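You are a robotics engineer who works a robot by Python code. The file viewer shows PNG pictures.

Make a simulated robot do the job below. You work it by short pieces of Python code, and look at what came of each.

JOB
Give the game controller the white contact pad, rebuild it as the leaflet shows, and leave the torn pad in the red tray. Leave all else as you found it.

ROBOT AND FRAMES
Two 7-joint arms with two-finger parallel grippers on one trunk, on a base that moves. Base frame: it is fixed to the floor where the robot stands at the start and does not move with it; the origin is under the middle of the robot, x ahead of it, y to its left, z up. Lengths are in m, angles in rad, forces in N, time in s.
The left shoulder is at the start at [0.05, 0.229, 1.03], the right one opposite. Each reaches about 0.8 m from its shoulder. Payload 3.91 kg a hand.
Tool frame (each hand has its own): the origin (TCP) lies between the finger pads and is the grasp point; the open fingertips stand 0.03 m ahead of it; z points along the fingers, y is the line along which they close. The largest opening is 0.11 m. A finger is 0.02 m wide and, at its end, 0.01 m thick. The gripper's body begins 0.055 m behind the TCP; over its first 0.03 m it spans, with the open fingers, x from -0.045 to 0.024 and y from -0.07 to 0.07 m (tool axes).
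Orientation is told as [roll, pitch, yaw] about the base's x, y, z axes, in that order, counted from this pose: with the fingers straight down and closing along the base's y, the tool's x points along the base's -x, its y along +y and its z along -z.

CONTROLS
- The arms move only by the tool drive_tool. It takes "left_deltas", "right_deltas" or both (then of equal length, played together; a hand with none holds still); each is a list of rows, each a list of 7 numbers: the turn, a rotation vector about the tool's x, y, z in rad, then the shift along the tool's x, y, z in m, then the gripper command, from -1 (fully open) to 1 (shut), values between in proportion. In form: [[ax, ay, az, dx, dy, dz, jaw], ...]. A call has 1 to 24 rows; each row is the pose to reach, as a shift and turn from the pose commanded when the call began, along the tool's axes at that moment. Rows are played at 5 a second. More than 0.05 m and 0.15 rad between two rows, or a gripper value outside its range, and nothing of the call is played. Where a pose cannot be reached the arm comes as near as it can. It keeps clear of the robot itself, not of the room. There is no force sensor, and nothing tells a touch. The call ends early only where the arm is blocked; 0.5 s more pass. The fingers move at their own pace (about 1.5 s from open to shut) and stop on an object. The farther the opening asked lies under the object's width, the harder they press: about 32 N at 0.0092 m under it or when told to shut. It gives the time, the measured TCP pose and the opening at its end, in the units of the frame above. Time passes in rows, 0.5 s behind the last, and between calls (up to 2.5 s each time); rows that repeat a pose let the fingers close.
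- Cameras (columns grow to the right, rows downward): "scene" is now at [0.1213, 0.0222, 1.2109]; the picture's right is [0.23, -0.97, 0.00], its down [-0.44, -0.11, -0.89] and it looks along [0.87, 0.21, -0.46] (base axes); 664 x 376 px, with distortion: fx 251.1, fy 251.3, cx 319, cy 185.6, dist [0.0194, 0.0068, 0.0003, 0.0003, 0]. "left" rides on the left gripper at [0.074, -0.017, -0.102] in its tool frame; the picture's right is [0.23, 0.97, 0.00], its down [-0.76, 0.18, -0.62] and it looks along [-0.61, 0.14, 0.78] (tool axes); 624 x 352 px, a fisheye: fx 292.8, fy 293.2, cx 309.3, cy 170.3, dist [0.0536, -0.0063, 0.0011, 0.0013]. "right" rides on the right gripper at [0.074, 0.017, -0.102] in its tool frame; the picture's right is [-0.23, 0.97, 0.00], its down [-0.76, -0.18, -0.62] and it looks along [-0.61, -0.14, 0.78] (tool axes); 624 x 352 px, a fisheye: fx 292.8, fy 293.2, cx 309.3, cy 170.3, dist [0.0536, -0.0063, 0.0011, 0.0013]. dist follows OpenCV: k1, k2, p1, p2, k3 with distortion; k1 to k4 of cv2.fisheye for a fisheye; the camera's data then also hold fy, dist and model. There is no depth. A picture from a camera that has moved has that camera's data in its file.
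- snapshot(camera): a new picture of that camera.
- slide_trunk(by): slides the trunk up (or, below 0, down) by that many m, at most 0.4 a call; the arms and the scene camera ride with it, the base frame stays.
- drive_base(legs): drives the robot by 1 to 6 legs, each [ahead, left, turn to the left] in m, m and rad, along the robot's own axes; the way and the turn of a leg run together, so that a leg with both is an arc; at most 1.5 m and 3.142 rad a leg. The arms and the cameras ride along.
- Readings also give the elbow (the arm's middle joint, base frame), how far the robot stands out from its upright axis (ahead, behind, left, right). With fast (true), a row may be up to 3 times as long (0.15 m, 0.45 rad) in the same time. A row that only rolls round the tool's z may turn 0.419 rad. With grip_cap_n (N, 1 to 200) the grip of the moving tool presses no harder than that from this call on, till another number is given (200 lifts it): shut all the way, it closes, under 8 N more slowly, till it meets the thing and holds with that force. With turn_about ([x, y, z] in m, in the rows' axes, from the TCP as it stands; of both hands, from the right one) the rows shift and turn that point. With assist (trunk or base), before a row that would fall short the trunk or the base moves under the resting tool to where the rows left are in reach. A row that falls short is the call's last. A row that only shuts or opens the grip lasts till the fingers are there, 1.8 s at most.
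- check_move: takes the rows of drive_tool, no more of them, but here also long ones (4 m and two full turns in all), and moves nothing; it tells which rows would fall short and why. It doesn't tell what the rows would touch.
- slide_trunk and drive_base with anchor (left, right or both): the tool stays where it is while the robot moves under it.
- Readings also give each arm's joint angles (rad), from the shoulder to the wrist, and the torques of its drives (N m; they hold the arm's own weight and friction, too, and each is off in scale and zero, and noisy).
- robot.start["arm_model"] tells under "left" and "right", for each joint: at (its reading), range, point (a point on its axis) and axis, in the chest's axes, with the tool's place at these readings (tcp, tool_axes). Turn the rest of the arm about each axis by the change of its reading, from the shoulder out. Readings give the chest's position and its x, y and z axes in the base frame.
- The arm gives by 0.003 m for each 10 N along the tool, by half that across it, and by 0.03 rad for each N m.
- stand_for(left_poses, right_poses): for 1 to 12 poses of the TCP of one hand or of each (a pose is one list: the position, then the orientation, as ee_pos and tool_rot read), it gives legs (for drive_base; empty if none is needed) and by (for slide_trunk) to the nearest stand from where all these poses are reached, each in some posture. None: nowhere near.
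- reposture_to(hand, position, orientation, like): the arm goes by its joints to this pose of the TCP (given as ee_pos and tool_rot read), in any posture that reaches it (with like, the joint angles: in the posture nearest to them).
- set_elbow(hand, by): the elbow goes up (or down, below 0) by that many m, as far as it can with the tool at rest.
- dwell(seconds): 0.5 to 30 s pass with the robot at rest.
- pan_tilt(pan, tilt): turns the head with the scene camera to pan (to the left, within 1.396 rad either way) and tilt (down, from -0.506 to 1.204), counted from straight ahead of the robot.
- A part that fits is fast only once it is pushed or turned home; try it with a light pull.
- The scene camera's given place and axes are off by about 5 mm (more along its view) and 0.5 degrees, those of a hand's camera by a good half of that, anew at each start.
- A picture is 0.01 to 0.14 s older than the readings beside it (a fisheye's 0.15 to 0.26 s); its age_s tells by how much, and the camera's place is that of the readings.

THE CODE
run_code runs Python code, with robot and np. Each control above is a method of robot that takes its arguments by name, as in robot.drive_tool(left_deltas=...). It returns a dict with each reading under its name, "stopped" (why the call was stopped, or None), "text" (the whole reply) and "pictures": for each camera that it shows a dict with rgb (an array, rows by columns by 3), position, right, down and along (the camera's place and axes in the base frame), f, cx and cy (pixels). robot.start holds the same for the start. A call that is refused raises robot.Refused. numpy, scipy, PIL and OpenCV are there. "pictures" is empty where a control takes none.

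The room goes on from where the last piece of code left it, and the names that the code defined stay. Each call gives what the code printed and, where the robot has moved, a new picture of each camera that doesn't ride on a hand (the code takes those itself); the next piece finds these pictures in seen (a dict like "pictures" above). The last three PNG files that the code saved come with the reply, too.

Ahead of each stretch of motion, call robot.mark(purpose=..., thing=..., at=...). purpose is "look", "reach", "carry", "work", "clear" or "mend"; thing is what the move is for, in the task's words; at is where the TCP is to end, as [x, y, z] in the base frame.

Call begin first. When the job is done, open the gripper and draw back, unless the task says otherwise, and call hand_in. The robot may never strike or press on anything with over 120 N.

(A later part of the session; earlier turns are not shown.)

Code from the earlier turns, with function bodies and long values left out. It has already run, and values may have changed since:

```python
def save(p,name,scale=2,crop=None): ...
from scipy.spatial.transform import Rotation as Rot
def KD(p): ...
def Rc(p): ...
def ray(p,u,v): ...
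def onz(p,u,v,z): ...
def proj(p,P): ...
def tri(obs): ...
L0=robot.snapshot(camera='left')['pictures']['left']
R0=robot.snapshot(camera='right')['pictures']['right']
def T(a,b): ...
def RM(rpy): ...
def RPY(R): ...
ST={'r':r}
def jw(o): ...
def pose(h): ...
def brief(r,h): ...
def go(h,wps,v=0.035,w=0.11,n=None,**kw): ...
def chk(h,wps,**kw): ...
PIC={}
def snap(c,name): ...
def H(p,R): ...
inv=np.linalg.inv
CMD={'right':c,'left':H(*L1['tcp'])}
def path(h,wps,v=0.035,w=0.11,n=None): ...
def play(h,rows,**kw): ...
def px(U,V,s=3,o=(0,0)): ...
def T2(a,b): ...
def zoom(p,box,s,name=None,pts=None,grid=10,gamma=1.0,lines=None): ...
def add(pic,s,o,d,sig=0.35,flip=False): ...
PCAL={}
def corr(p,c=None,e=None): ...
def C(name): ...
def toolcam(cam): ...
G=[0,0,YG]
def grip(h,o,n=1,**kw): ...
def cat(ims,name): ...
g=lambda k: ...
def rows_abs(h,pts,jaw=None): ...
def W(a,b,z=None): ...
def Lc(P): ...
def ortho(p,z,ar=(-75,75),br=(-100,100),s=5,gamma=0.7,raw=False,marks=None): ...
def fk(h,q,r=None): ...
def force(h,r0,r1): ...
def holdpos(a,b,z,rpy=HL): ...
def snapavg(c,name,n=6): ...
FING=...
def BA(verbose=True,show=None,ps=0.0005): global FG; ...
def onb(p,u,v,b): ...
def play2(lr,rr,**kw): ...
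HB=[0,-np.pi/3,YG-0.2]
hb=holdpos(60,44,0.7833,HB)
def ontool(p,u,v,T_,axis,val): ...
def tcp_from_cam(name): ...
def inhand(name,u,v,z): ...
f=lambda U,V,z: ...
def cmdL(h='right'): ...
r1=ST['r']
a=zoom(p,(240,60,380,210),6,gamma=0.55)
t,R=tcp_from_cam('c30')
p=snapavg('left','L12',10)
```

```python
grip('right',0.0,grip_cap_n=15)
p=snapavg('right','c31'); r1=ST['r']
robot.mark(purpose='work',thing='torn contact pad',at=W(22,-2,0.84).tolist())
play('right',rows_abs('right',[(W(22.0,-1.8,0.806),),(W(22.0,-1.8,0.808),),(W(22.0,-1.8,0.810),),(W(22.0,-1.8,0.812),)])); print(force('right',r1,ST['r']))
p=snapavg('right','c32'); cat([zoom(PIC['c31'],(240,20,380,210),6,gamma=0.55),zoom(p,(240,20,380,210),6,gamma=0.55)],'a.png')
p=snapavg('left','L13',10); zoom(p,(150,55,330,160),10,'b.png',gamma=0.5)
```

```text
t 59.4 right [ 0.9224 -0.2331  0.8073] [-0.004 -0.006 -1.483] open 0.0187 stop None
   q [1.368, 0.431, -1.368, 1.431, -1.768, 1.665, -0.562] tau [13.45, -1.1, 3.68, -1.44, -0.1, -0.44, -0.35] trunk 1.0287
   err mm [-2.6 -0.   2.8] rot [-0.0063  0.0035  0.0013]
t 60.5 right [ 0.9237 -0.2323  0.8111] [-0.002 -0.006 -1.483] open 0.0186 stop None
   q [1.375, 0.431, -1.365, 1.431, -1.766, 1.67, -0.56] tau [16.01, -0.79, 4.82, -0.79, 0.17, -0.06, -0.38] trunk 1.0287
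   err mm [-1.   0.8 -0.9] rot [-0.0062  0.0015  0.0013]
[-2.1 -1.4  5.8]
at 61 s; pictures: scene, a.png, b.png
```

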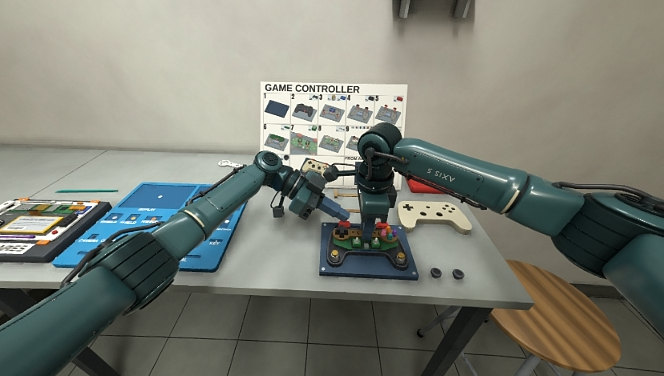

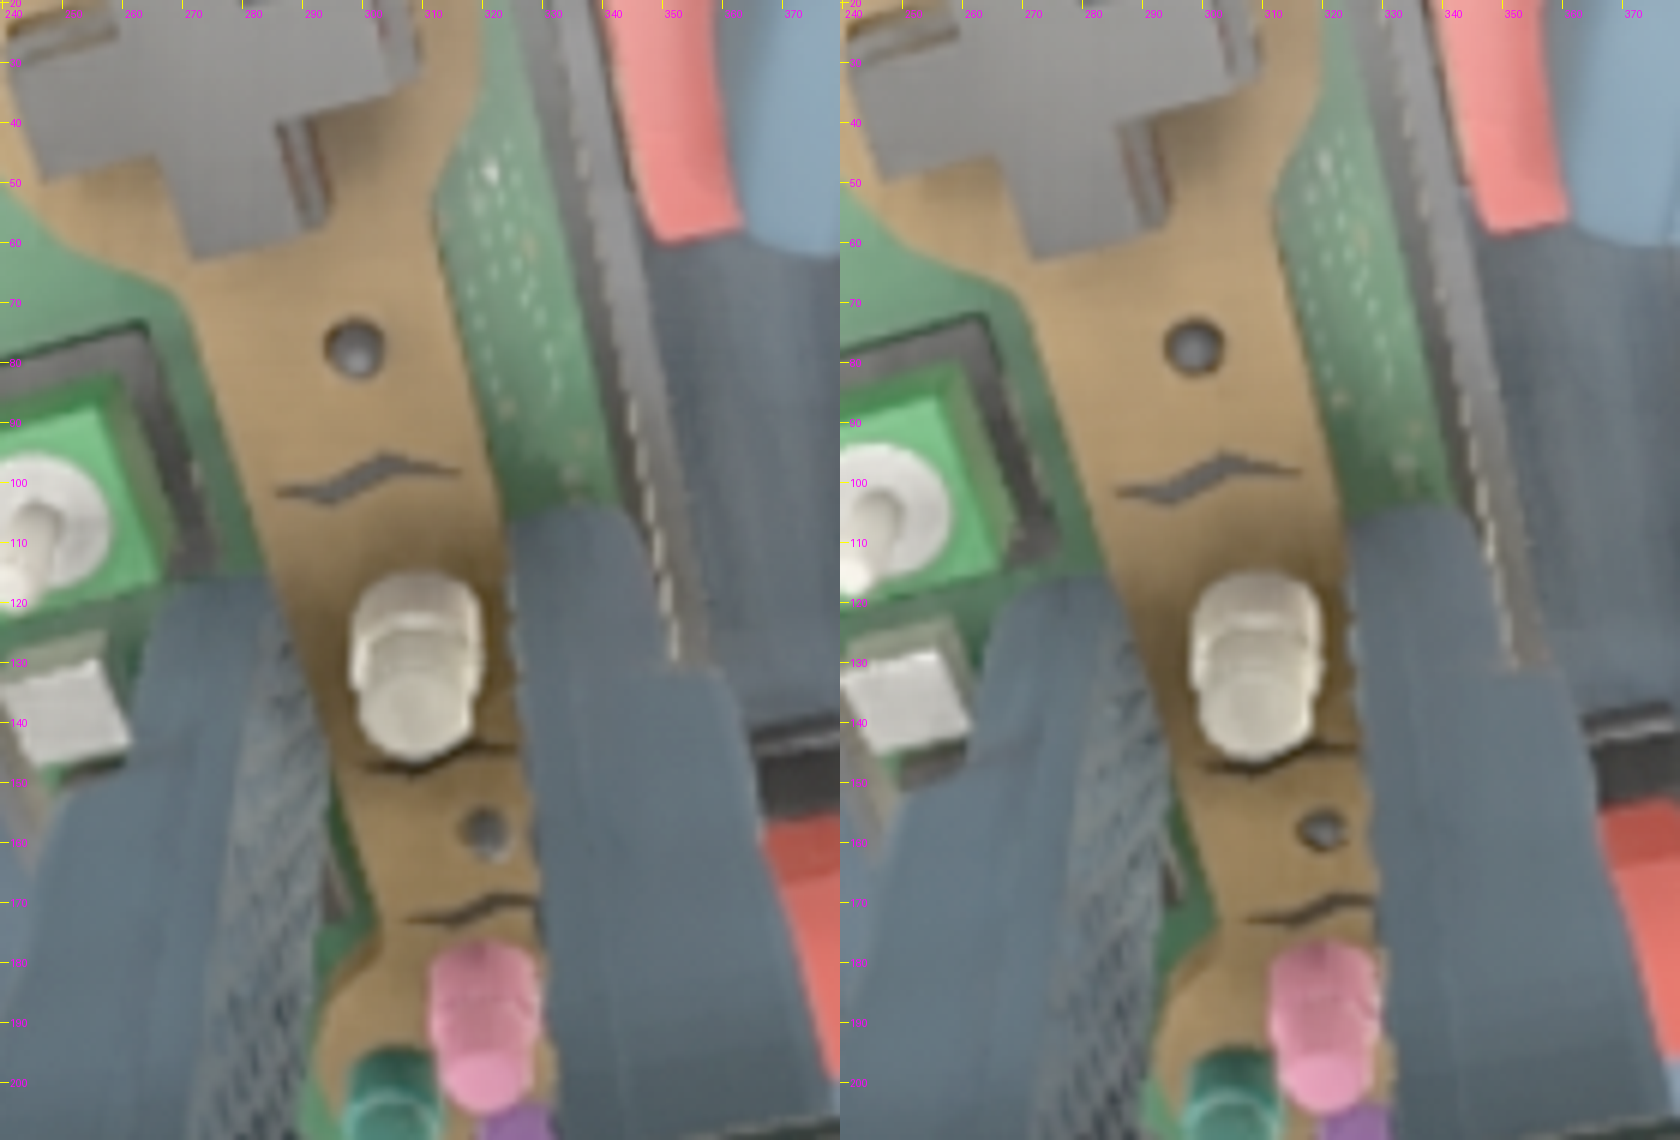

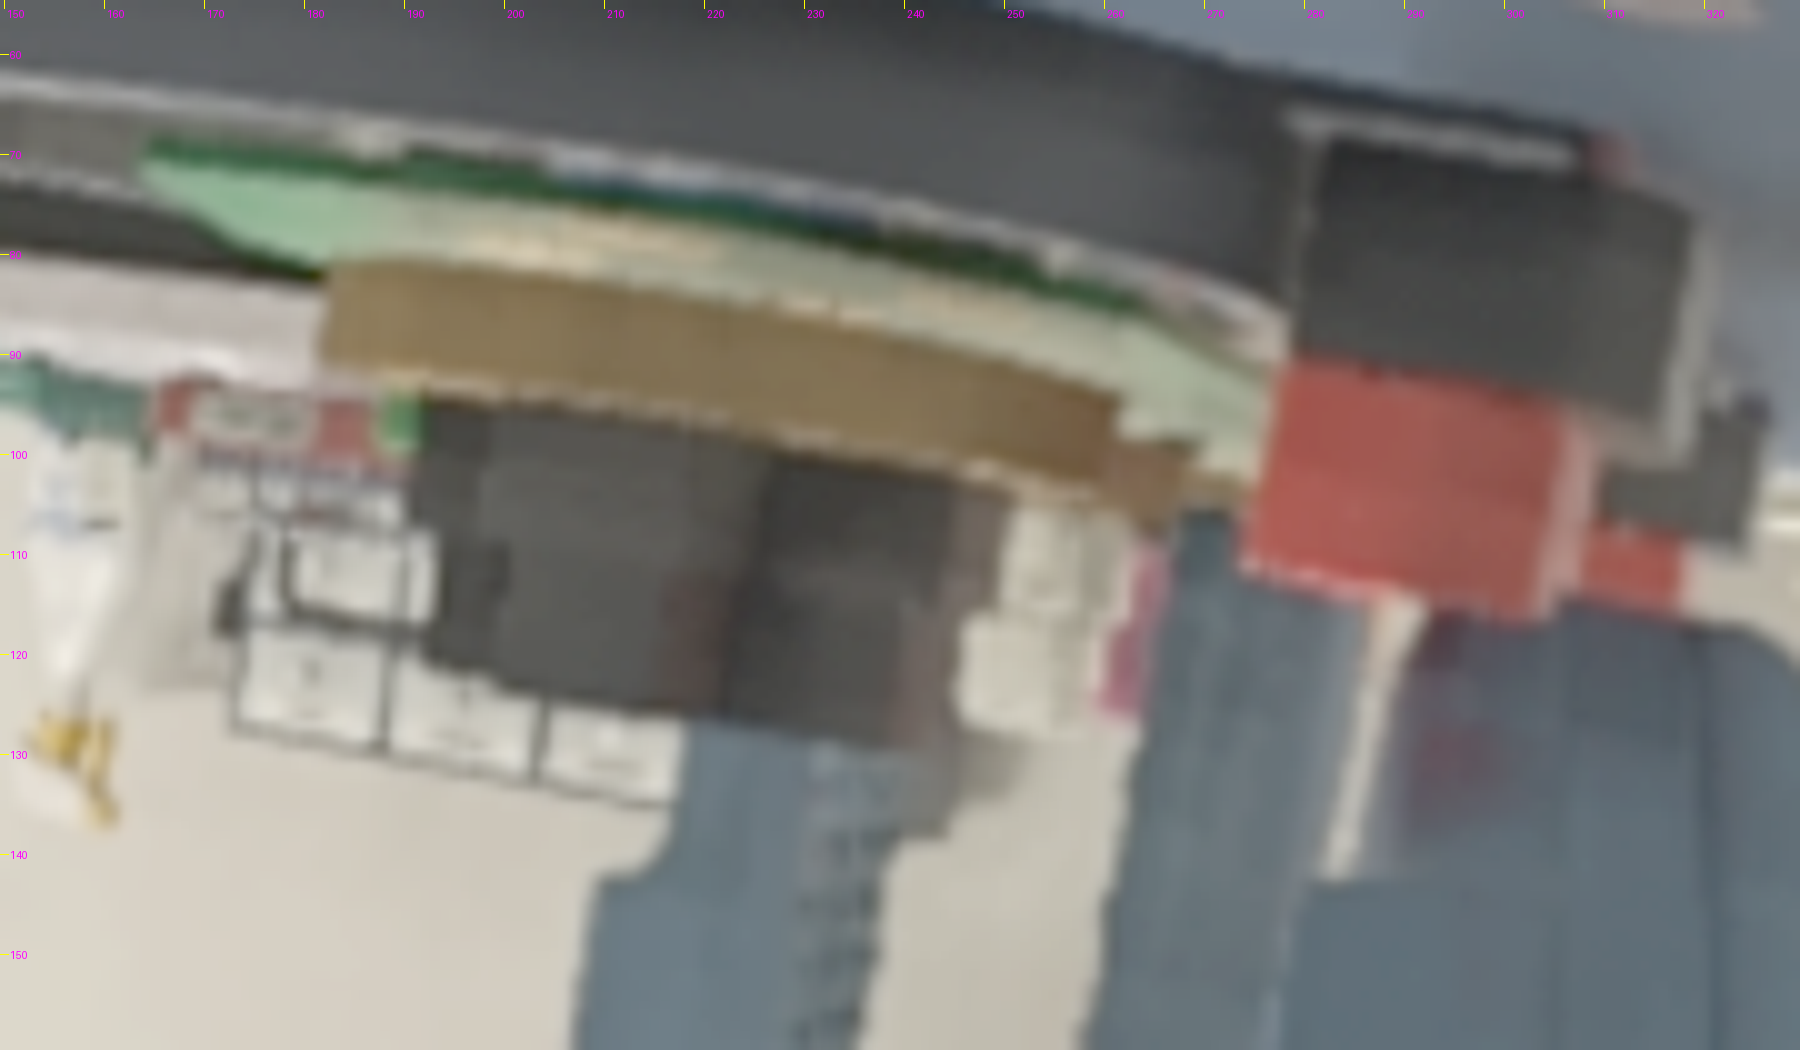

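```python
P_tp=W(8,-190)
robot.mark(purpose='carry',thing='torn contact pad with the buttons',at=[*P_tp,0.7845])
go('right',[(W(22,-1.8,0.822),G,None,0.004),(W(22,-1.8,0.84),G,None,0.008)])
p=snapavg('right','c33'); zoom(p,(200,0,420,220),6,'a.png',gamma=0.55)
rr=path('right',[(W(20,-30,0.843),G,None,0.015),(W(10,-165,0.838),G,None,0.026),([*P_tp,0.815],G,None,0.018),([*P_tp,0.791],G,None,0.012),([*P_tp,0.7835],G,None,0.003)])
YP=-np.pi/2-0.25
lw=[(hb+[0,0.004,0.015],HB,0.0,0.01),(hb+[-0.005,0.07,0.05],HB,0.0,0.03),([0.92,0.15,0.89],[0,0,YP],0.05)]
lr=path('left',lw); print(len(rr),len(lr)); chk('left',lw)
play2(lr,rr)
p=snapavg('right','c34')
robot.mark(purpose='clear',thing='torn contact pad',at=[*P_tp,0.84])
grip('right',0.03)
p=snapavg('right','c35'); cat([zoom(PIC['c34'],(220,0,380,220),5,gamma=0.55),zoom(p,(220,0,380,220),5,gamma=0.55)],'b.png')
s=snapavg('scene','S13'); zoom(s,(200,140,500,300),6,'c.png',gamma=0.6)
```

```text
t 62.1 right [ 0.9237 -0.2321  0.8389] [-0.002 -0.006 -1.483] open 0.0186 stop None
   q [1.421, 0.428, -1.342, 1.433, -1.731, 1.719, -0.557] tau [16.42, -1.21, 4.97, -1.34, -0.05, -0.05, -0.29] trunk 1.0287
   err mm [-1.   1.  -1.1] rot [-0.0062  0.0015  0.0013]
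15 16
16 every row is in reach
t 66.2 left [0.9196 0.1498 0.8904] [ 5.000e-03  1.000e-03 -1.821e+00] open 0.0501 stop None
   q [1.457, 0.675, -1.203, 1.262, 1.389, -1.822, -1.401] tau [13.8, -0.34, 6.62, 1.86, 0.08, 0.06, 0.08] trunk 1.0301
   err mm [-0.4 -0.2  0.4] rot [-0.0003 -0.0051 -0.0002]
t 66.2 right [ 0.9268 -0.4205  0.7841] [-0.004 -0.006 -1.483] open 0.0186 stop None
   q [1.276, 0.908, -1.33, 1.595, -1.752, 1.587, -0.869] tau [13.76, 1.91, 5.01, -0.64, 0.08, -0.14, -0.27] trunk 1.0301
   err mm [-0.2  1.3  0.6] rot [-0.0063  0.0035  0.0013]
t 66.8 right [ 0.9268 -0.4205  0.7841] [-0.004 -0.006 -1.483] open 0.0298 stop None
   q [1.276, 0.908, -1.33, 1.595, -1.752, 1.587, -0.869] tau [13.42, 0.69, 5.49, -0.32, 0.09, -0.14, -0.25] trunk 1.0301
   err mm [-0.2  1.3  0.6] rot [-0.0063  0.0035  0.0013]
at 67 s; pictures: scene, a.png, b.png, c.png
```

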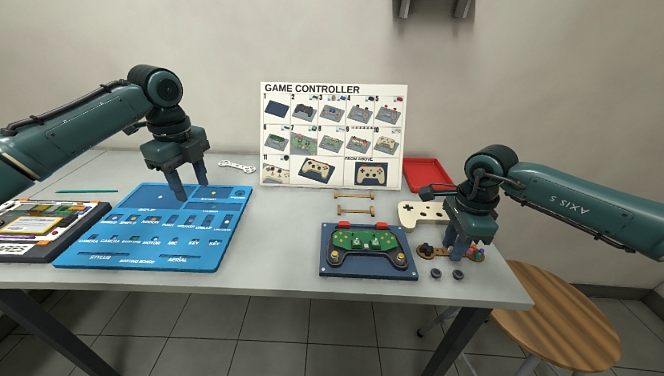

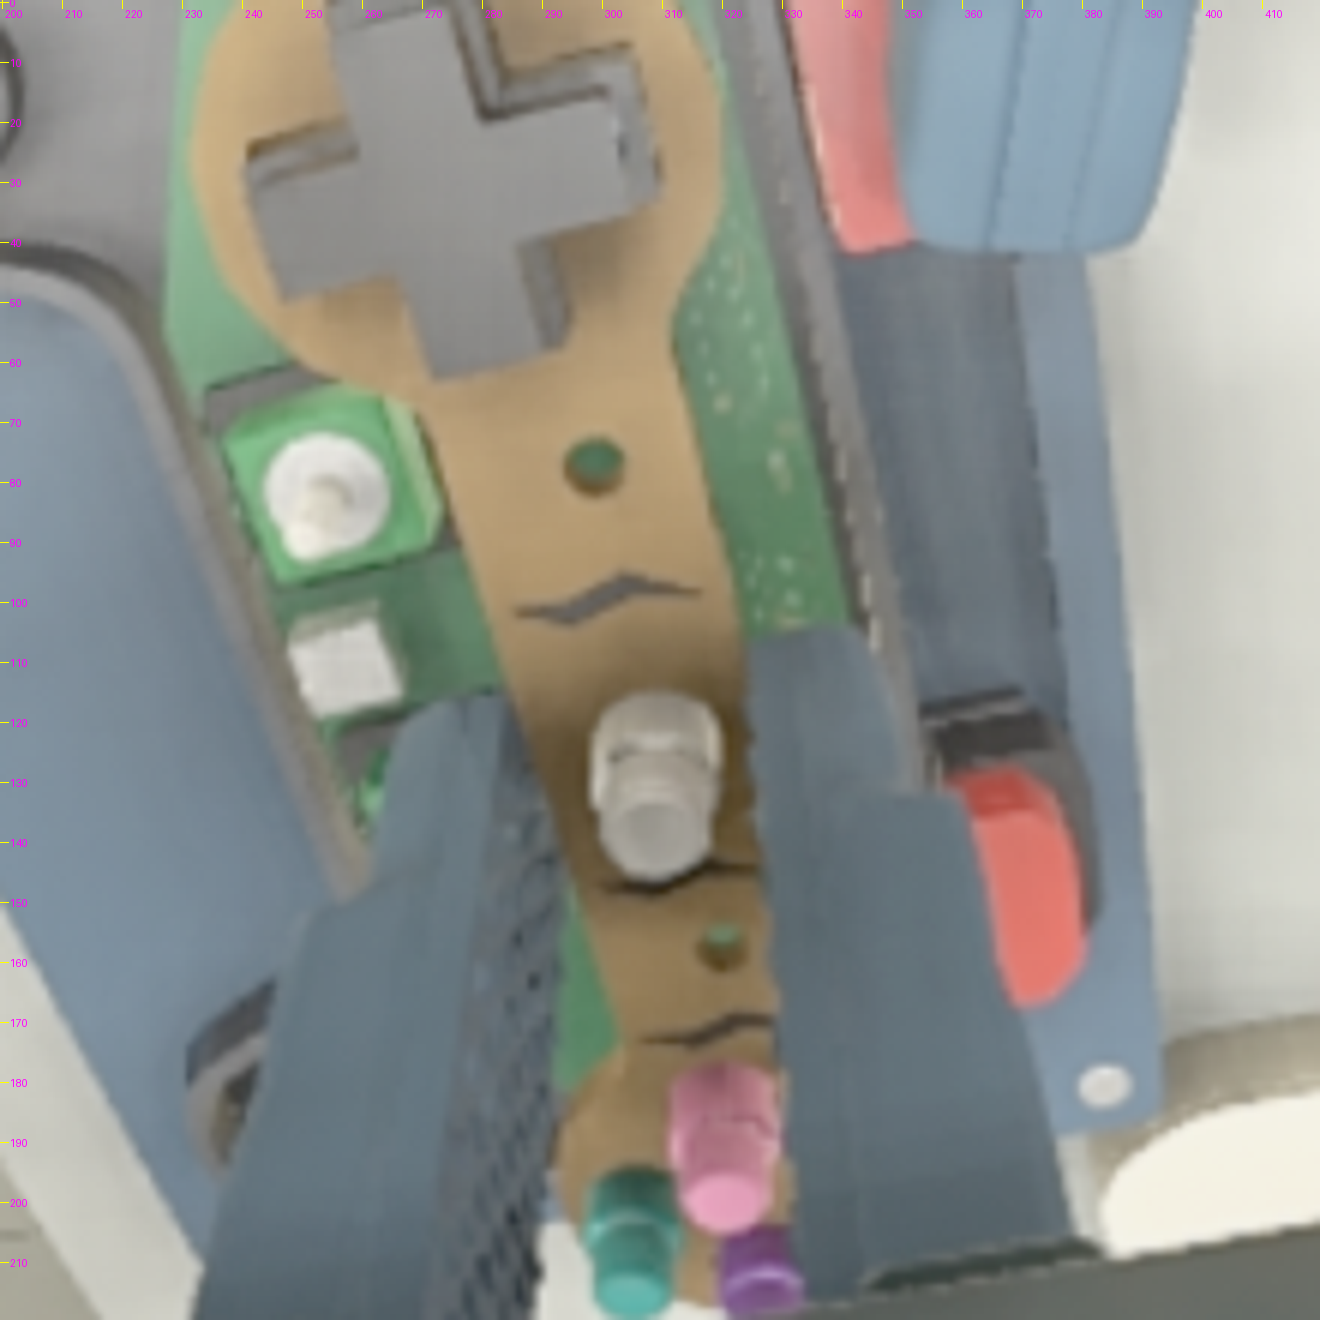

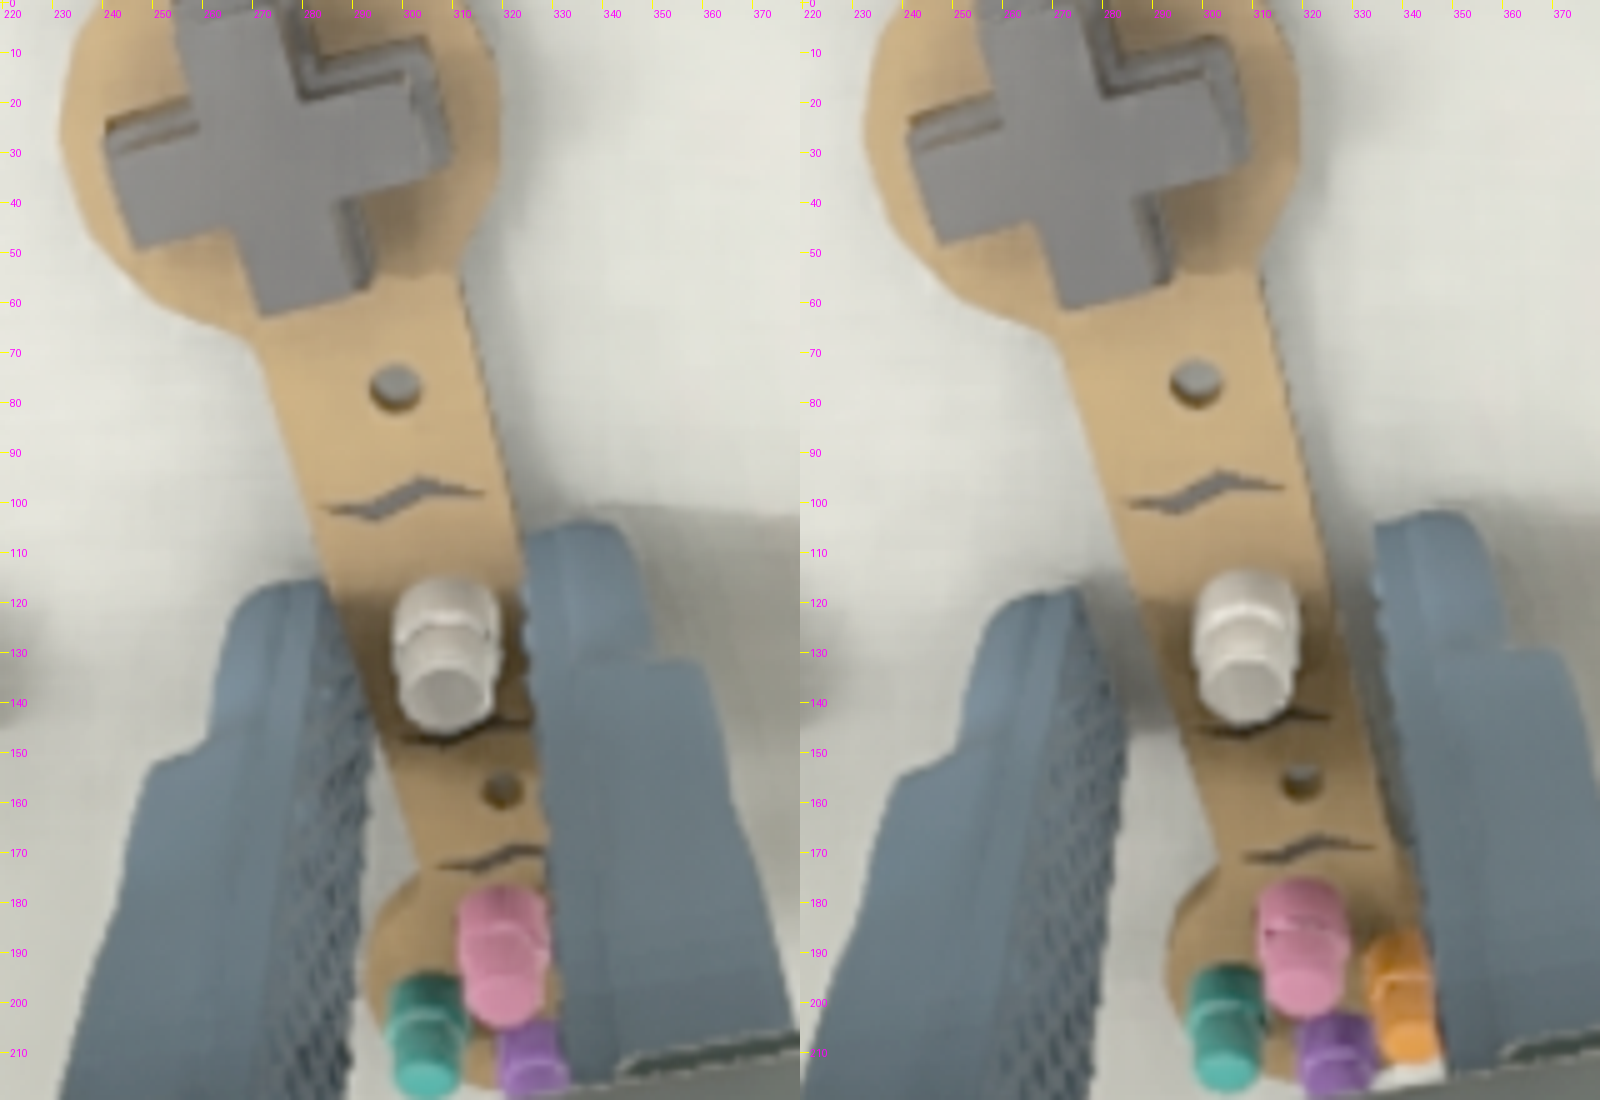

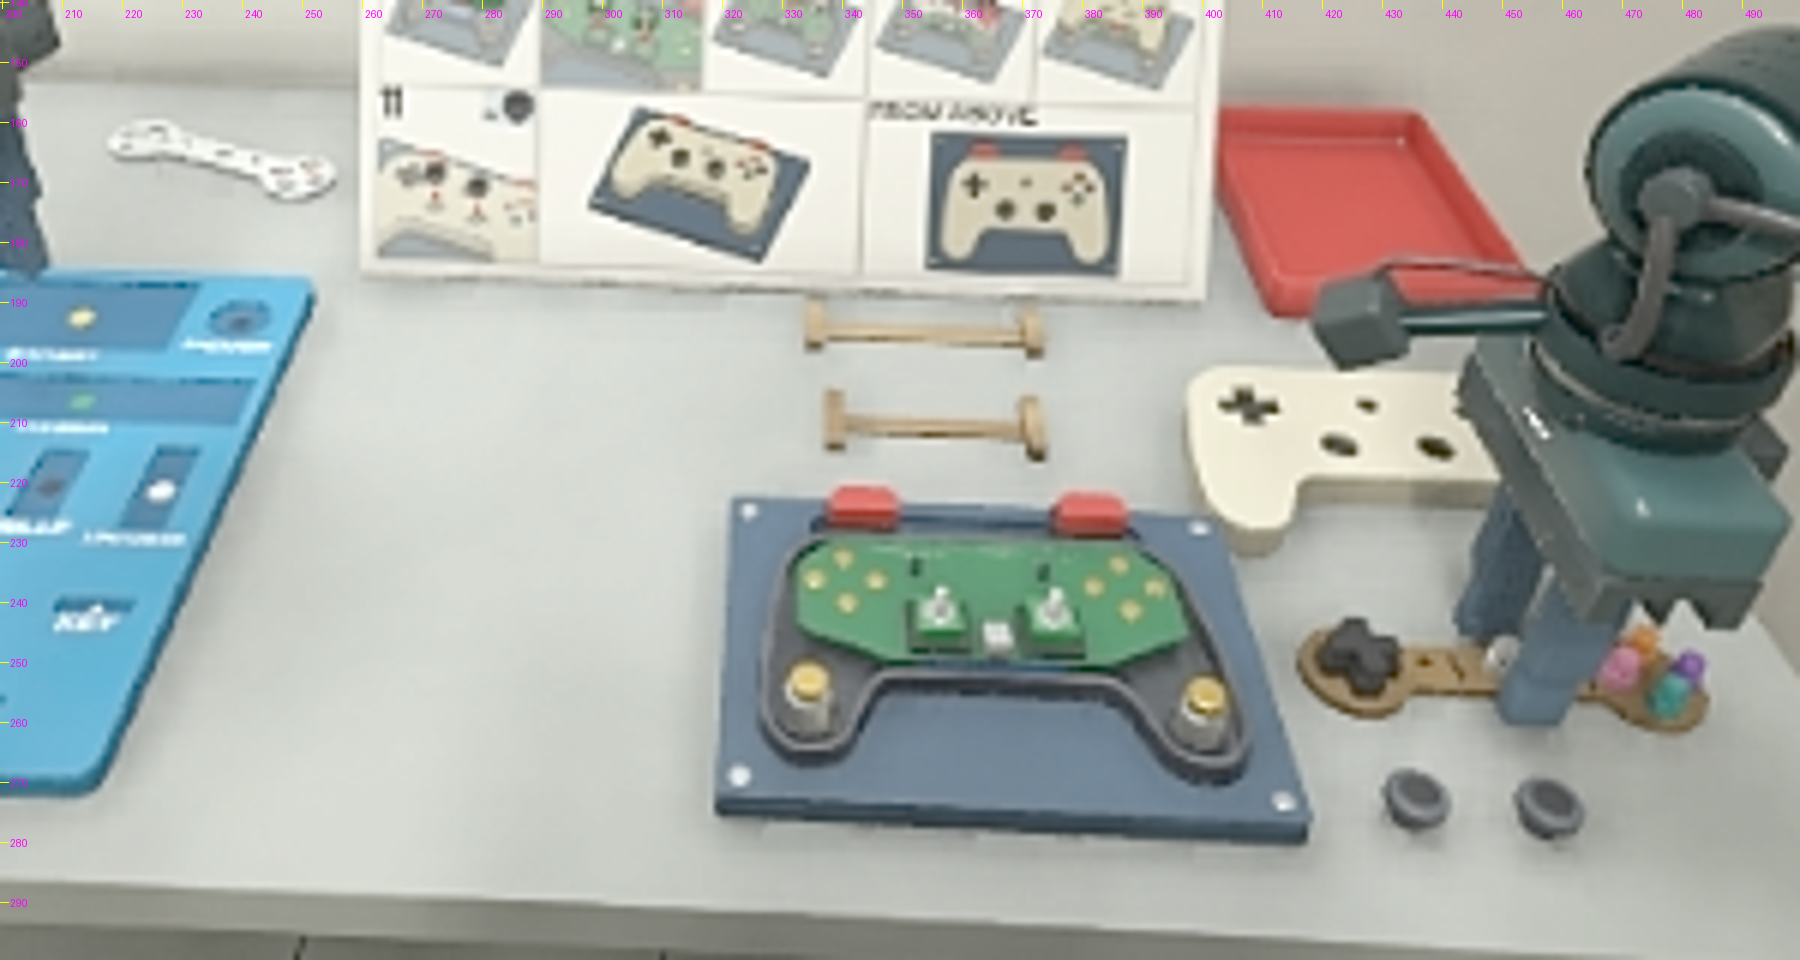

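```python
p=snapavg('left','L14'); save(p,'a.png',3)
q=C('S13'); f=lambda U,V,z: onz(q,*px(U,V,6,(200,140)),z).round(4)
print('pad',f(146,140,0.7557),f(297,175,0.7557),f(222,152,0.7557))
print('back edge',f(80,83,0.7507),f(340,88,0.7507))
print('leaflet',onz(q,*px(361,270,6,(200,140)),0.753))
print('front edge',f(20,882,0.7507),f(700,912,0.7507),f(1500,945,0.7507))
for tilt in (0,0.1,0.2):
    print(robot.stand_for(left_poses=[[1.207,0.19,0.782,tilt,0,YP],[1.207,0.19,0.83,tilt,0,YP]])['text'])
```

```text
pad [1.2113 0.2346 0.7557] [1.1878 0.1374 0.7557] [1.2051 0.1873 0.7557]
back edge [1.2774 0.3077 0.7507] [1.2949 0.1504 0.7507]
leaflet [1.10997943 0.07580891 0.753     ]
front edge [0.7707 0.0767 0.7507] [ 0.7892 -0.142   0.7507] [ 0.8137 -0.3916  0.7507]
legs: [[0.15, 0.15, 0.0], [0.0, 0.0, -1.047]]
by: 0.0
legs: [[0.225, 0.075, 0.0], [0.0, 0.0, -0.262]]
by: 0.0
legs: [[0.225, 0.075, 0.0], [0.0, 0.0, -0.262]]
by: 0.0
at 67 s; pictures: scene, a.png
```

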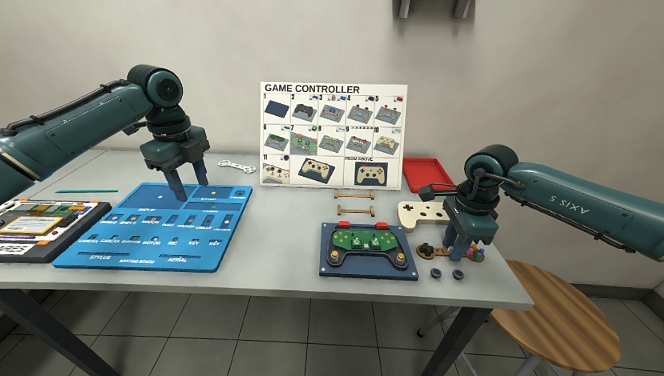

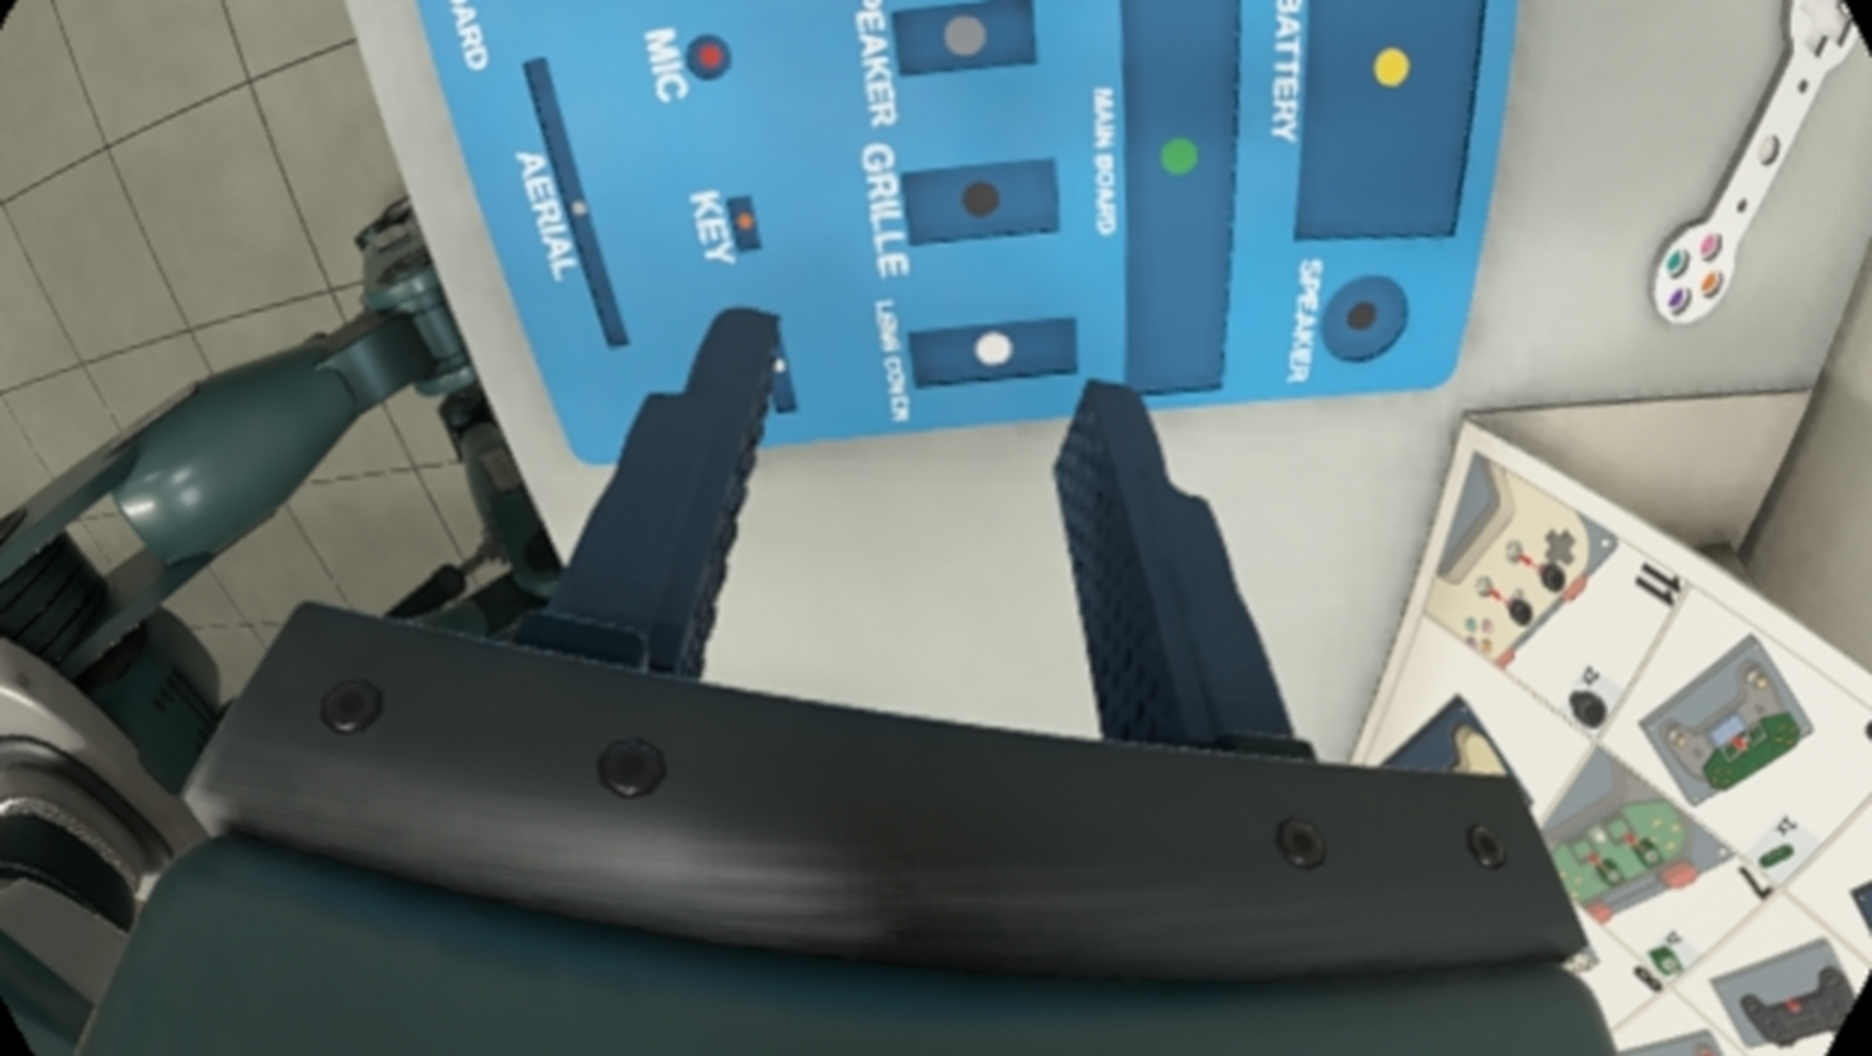

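```python
q=C('L14'); f=lambda U,V,z: onz(q,*px(U,V),z).round(4)
print('home',f(1769,151,0.7557),'holes',f(1803,85,0.7557),f(1742,206,0.7557),'cluster',f(1694,272,0.7557))
print('edge',f(1866,250,0.7507),f(1815,385,0.7507),'leaflet foot',f(1815,390,0.7507),f(1466,413,0.752))
print('baseboard',onz(L0,250,182,0).round(3),onz(L0,190,175,0).round(3),onz(L0,330,189,0).round(3),onz(R0,330,171,0).round(3),onz(R0,450,140,0).round(3))
print('robot base bits',onz(q,*px(440,370),0.25).round(3),onz(q,*px(380,230),0.1).round(3))
for b in [(0.56,-0.10,-0.10),(0.575,-0.10,-0.08)]:
    c,s_=np.cos(b[2]),np.sin(b[2]); shl=np.array([b[0]+0.055*c-0.229*s_,b[1]+0.055*s_+0.229*c,1.03]); shr=np.array([b[0]+0.055*c+0.229*s_,b[1]+0.055*s_-0.229*c,1.03])
    print(b,np.linalg.norm(shl-[1.203,0.187,0.974]).round(3),[np.linalg.norm(shr-t).round(3) for t in ([0.92,-0.23,1.0],[0.86,-0.37,0.974],[1.215,-0.425,0.98])])
```

```text
home [1.2082 0.187  0.7557] holes [1.2158 0.2127 0.7557] [1.2034 0.1656 0.7557] cluster [1.1903 0.1385 0.7557]
edge [1.2985 0.158  0.7507] [1.3049 0.0937 0.7507] leaflet foot [1.3068 0.0912 0.7507] [1.1102 0.0749 0.752 ]
baseboard [1.298 0.23  0.   ] [ 1.324 -0.064  0.   ] [1.255 0.607 0.   ] [ 1.293 -0.263  0.   ] [1.24  0.319 0.   ]
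robot base bits [ 0.411 -0.163  0.25 ] [ 0.287 -0.05   0.1  ]
(0.56, -0.1, -0.1) 0.572 [np.float64(0.345), np.float64(0.276), np.float64(0.632)]
(0.575, -0.1, -0.08) 0.561 [np.float64(0.326), np.float64(0.257), np.float64(0.613)]
at 67 s; pictures: none, as the robot has not moved
```

```python
robot.mark(purpose='reach',thing='white contact pad',at=[1.207,0.187,0.783])
rr=path('right',[([*P_tp,0.81],G,0.03,0.012),(W(6,-138,0.835),G,0.045,0.02)])
lr=path('left',[([0.913,0.222,0.868],[0,0,-1.62],0.04)],v=0.02)
play2(lr,rr)
p=snapavg('right','c36'); save(p,'a.png',2)
before={h:(H(*pose(h)),CMD[h].copy()) for h in CMD}; b0=ST['r']['robot x, y, heading']
r=robot.drive_base(legs=[[0.185,0.088,-0.205]],anchor='right'); ST['r']=r; print(r['text'])
p=snapavg('left','L15'); save(p,'b.png',3)
```

```text
t 68.5 left [0.9118 0.2225 0.8686] [ 0.003 -0.005 -1.619] open 0.04 stop None
   q [1.412, 0.777, -1.182, 1.178, 1.358, -1.778, -1.388] tau [14.35, 0.68, 6.36, 2.55, 0.01, 0.05, 0.09] trunk 1.0301
   err mm [-1.2  0.5  0.6] rot [-0.0051 -0.0028  0.001 ]
t 68.5 right [ 0.9181 -0.3697  0.8365] [-0.002 -0.006 -1.483] open 0.045 stop None
   q [1.367, 0.805, -1.295, 1.63, -1.709, 1.709, -0.737] tau [14.46, 0.92, 4.92, -0.66, 0.1, -0.03, -0.33] trunk 1.0301
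   err mm [-2.4  0.5  1.5] rot [-0.0062  0.0015  0.0013]
time: 73.0
left_ee_pos: [1.1639, 0.2037, 0.8681]
left_tool_rot: [0.0, -0.003, -1.824]
left_opening: 0.04
left_joint angles: [1.41, 0.777, -1.182, 1.182, 1.358, -1.778, -1.386]
left_joint torques: [13.6, 1.1, 6.39, 2.44, 0.02, 0.11, 0.11]
left_elbow: [0.8892, 0.3114, 0.9999]
right_ee_pos: [0.9151, -0.3688, 0.8351]
right_tool_rot: [0.0, -0.001, -1.488]
right_opening: 0.045
right_joint angles: [1.283, 1.091, -1.258, 2.201, -1.644, 1.693, -0.648]
right_joint torques: [9.89, 1.8, 4.29, -1.41, 0.12, -0.13, -0.35]
right_elbow: [0.7389, -0.6082, 0.9903]
trunk travel left (down, up): [-0.25, 0.253]
robot x, y, heading: [0.5762, -0.0984, -0.081]
stands out: [0.624, 0.295, 0.501, 0.56]
chest position: [0.5746, -0.0994, 1.0288]
chest axes: [[0.9969, -0.0783, 0.0001], [0.0783, 0.9969, 0.0], [-0.0001, 0.0, 1.0]]
head pan, tilt: [0.0, 0.62]
at 73 s; pictures: scene, a.png, b.png
```

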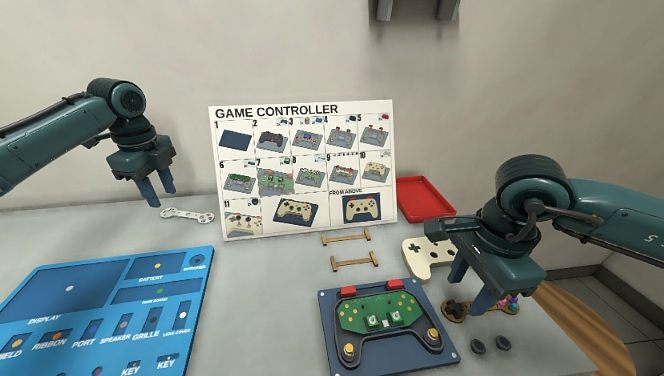

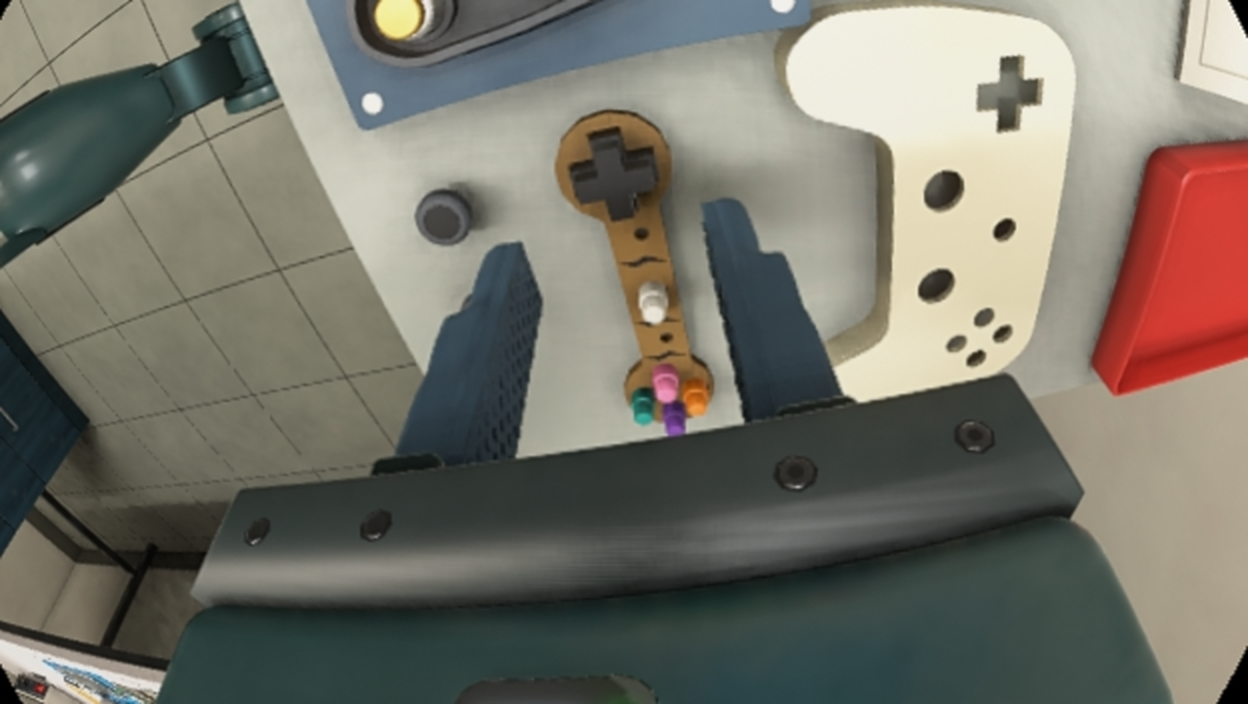

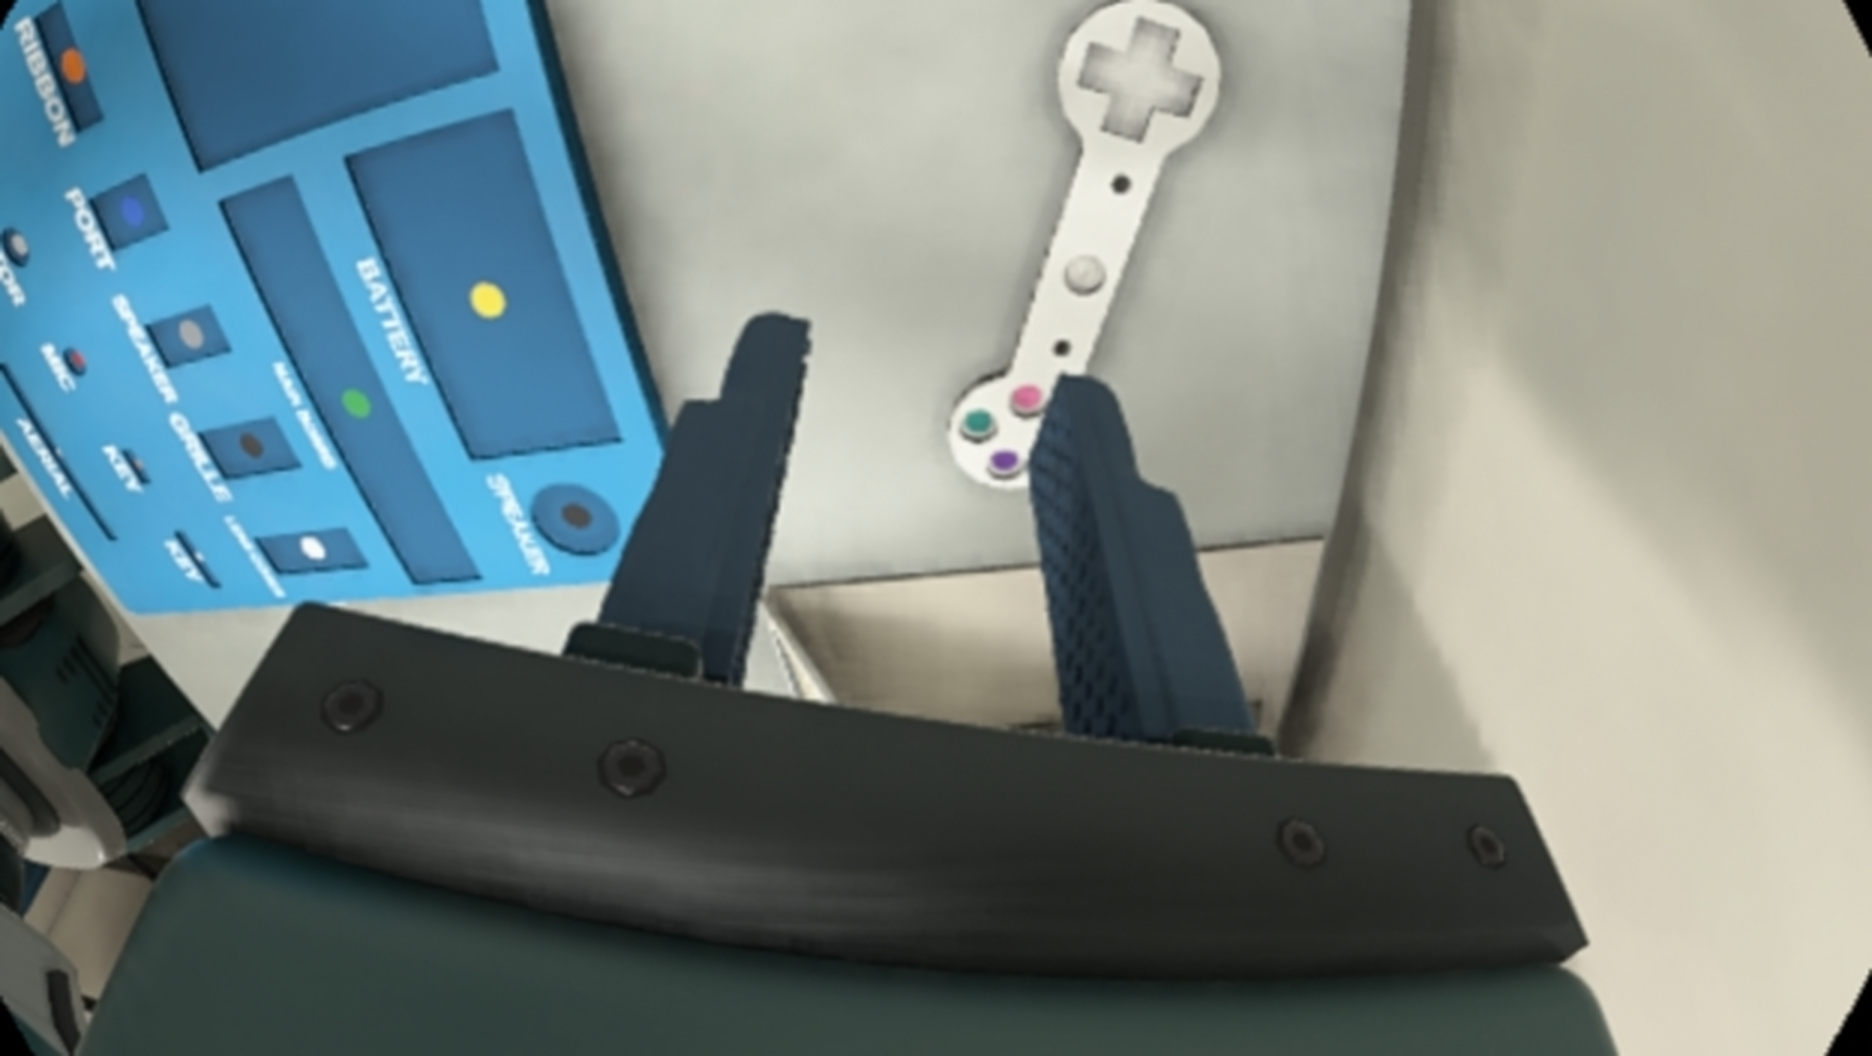

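```python
b1=ST['r']['robot x, y, heading']
TB=lambda b:H([b[0],b[1],0],Rot.from_euler('z',b[2]).as_matrix())
CMD['left']=TB(b1)@inv(TB(b0))@before['left'][1]
print(CMD['left'][:3,3],RPY(CMD['left'][:3,:3]),tcp_from_cam('L15')[0],RPY(tcp_from_cam('L15')[1]))
p=snapavg('right','c37'); t,R=tcp_from_cam('c37'); print(t,RPY(R),pose('right')[0])
CMD['right']=H((t+pose('right')[0])/2,R)
PIC['L15']['cmd']=CMD['left'].copy()
add('L14',3,(0,0),dict(wHome=(1769,151),wHL=(1803,85),wHR=(1742,206),mY=(1391,67),mG=(1179,156),mS=(1361,316),mW=(993,348),mK=(981,199),mGr=(964,35),mR=(710,56)),0.5)
add('L15',3,(0,0),dict(wHome=(1084,274),wHL=(1121,184),wHR=(1062,348),mY=(487,300),mG=(356,403),mS=(575,516),mW=(313,548),mK=(252,445),mGr=(190,334),mO=(73,65),mP=(133,211)),0.5)
add('L1',2.5,(0,0),dict(mY=(639,575),mG=(608,493),mW=(507,387),mK=(604,407),mGr=(697,427),mR=(737,313),mO=(883,466),mP=(788,447)),0.5)
add('R1',2.5,(0,0),dict(mY=(1519,309),mG=(1524,232),mS=(1447,319),mW=(1491,153),mK=(1538,153)),0.6)
FING+=[('left',1,-1,0.0501,*px(779,317)),('left',1,1,0.0501,*px(1088,381)),('left',-1,1,0.0501,*px(1055,466)),('left',1,-1,0.04,*px(809,321)),('left',1,1,0.04,*px(1061,375))]
BA(show=['wHome','wHL','wHR','mY','mG','mW','sBL','sFL','sBR','sFR'])
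for k in ['L1','L14','L15']: print(k,(PCAL[k]*1000).round(1))
zoom(PIC['L15'],(300,0,430,170),8,'a.png')
```

```text
[1.17126248 0.2007063  0.868     ] [ 0.     0.    -1.826] [1.16436395 0.20199642 0.8685484 ] [ 0.0018429  -0.00364421 -1.8244755 ]
[ 0.91585657 -0.36794945  0.83533861] [-7.85402345e-04 -5.86478005e-04 -1.48815262e+00] [ 0.9151 -0.3688  0.8351]
  big c21 sBR [-0.5  1. ]
cost 49.33706937584768 n 149 fing [0.0095 0.0011 0.0285]
right [-0.1  0.1 -1.6 -0.8 -1.2 -1.2] [0.3 0.6 0.6 2.3 1.7 1.3]
left [ 0.3 -3.1  2.7 -2.7  0.7  3.2] [0.3 0.6 0.6 2.6 1.7 1.6]
scene [ 1.4 -1.7  3.4 -3.3  0.7 -8.7] [2.5 2.7 2.1 4.3 4.  4.5]
mG [0.9877 0.1612 0.7605] [118.8 385.6] [0.5 0.5 1. ]
mW [0.9387 0.1025 0.7602] [ 64.9 331.4] [0.5 0.5 1. ]
mY [1.0451 0.1904 0.7606] [178.6 409.8] [0.5 0.5 0.9]
sBL [ 0.9574 -0.1383  0.7635] [62.8 89.9] [0.4 0.5 0.6]
sBR [ 0.9736 -0.3177  0.7627] [ 63.4 -90.3] [0.4 0.4 0.9]
sFL [ 0.8323 -0.1492  0.7636] [-62.8  89.7] [0.4 0.4 0.7]
sFR [ 0.8485 -0.3301  0.7612] [-62.2 -91.8] [0.4 0.6 1.4]
wHL [1.2131 0.2121 0.757 ] [347.8 416.8] [0.8 0.7 1.4]
wHR [1.2007 0.1657 0.7569] [331.4 371.7] [0.7 0.8 1.3]
wHome [1.2054 0.1872 0.7568] [338.  392.7] [0.7 0.8 1.3]
L1 [ 0.3 -0.  -0.1  0.4 -0.2 -0.3]
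L14 [-0.5  0.1 -0.1  0.   0.5  0.1]
L15 [ 0.3  0.1 -0.1  0.1 -0.2  0.1]
at 73 s; pictures: a.png
```

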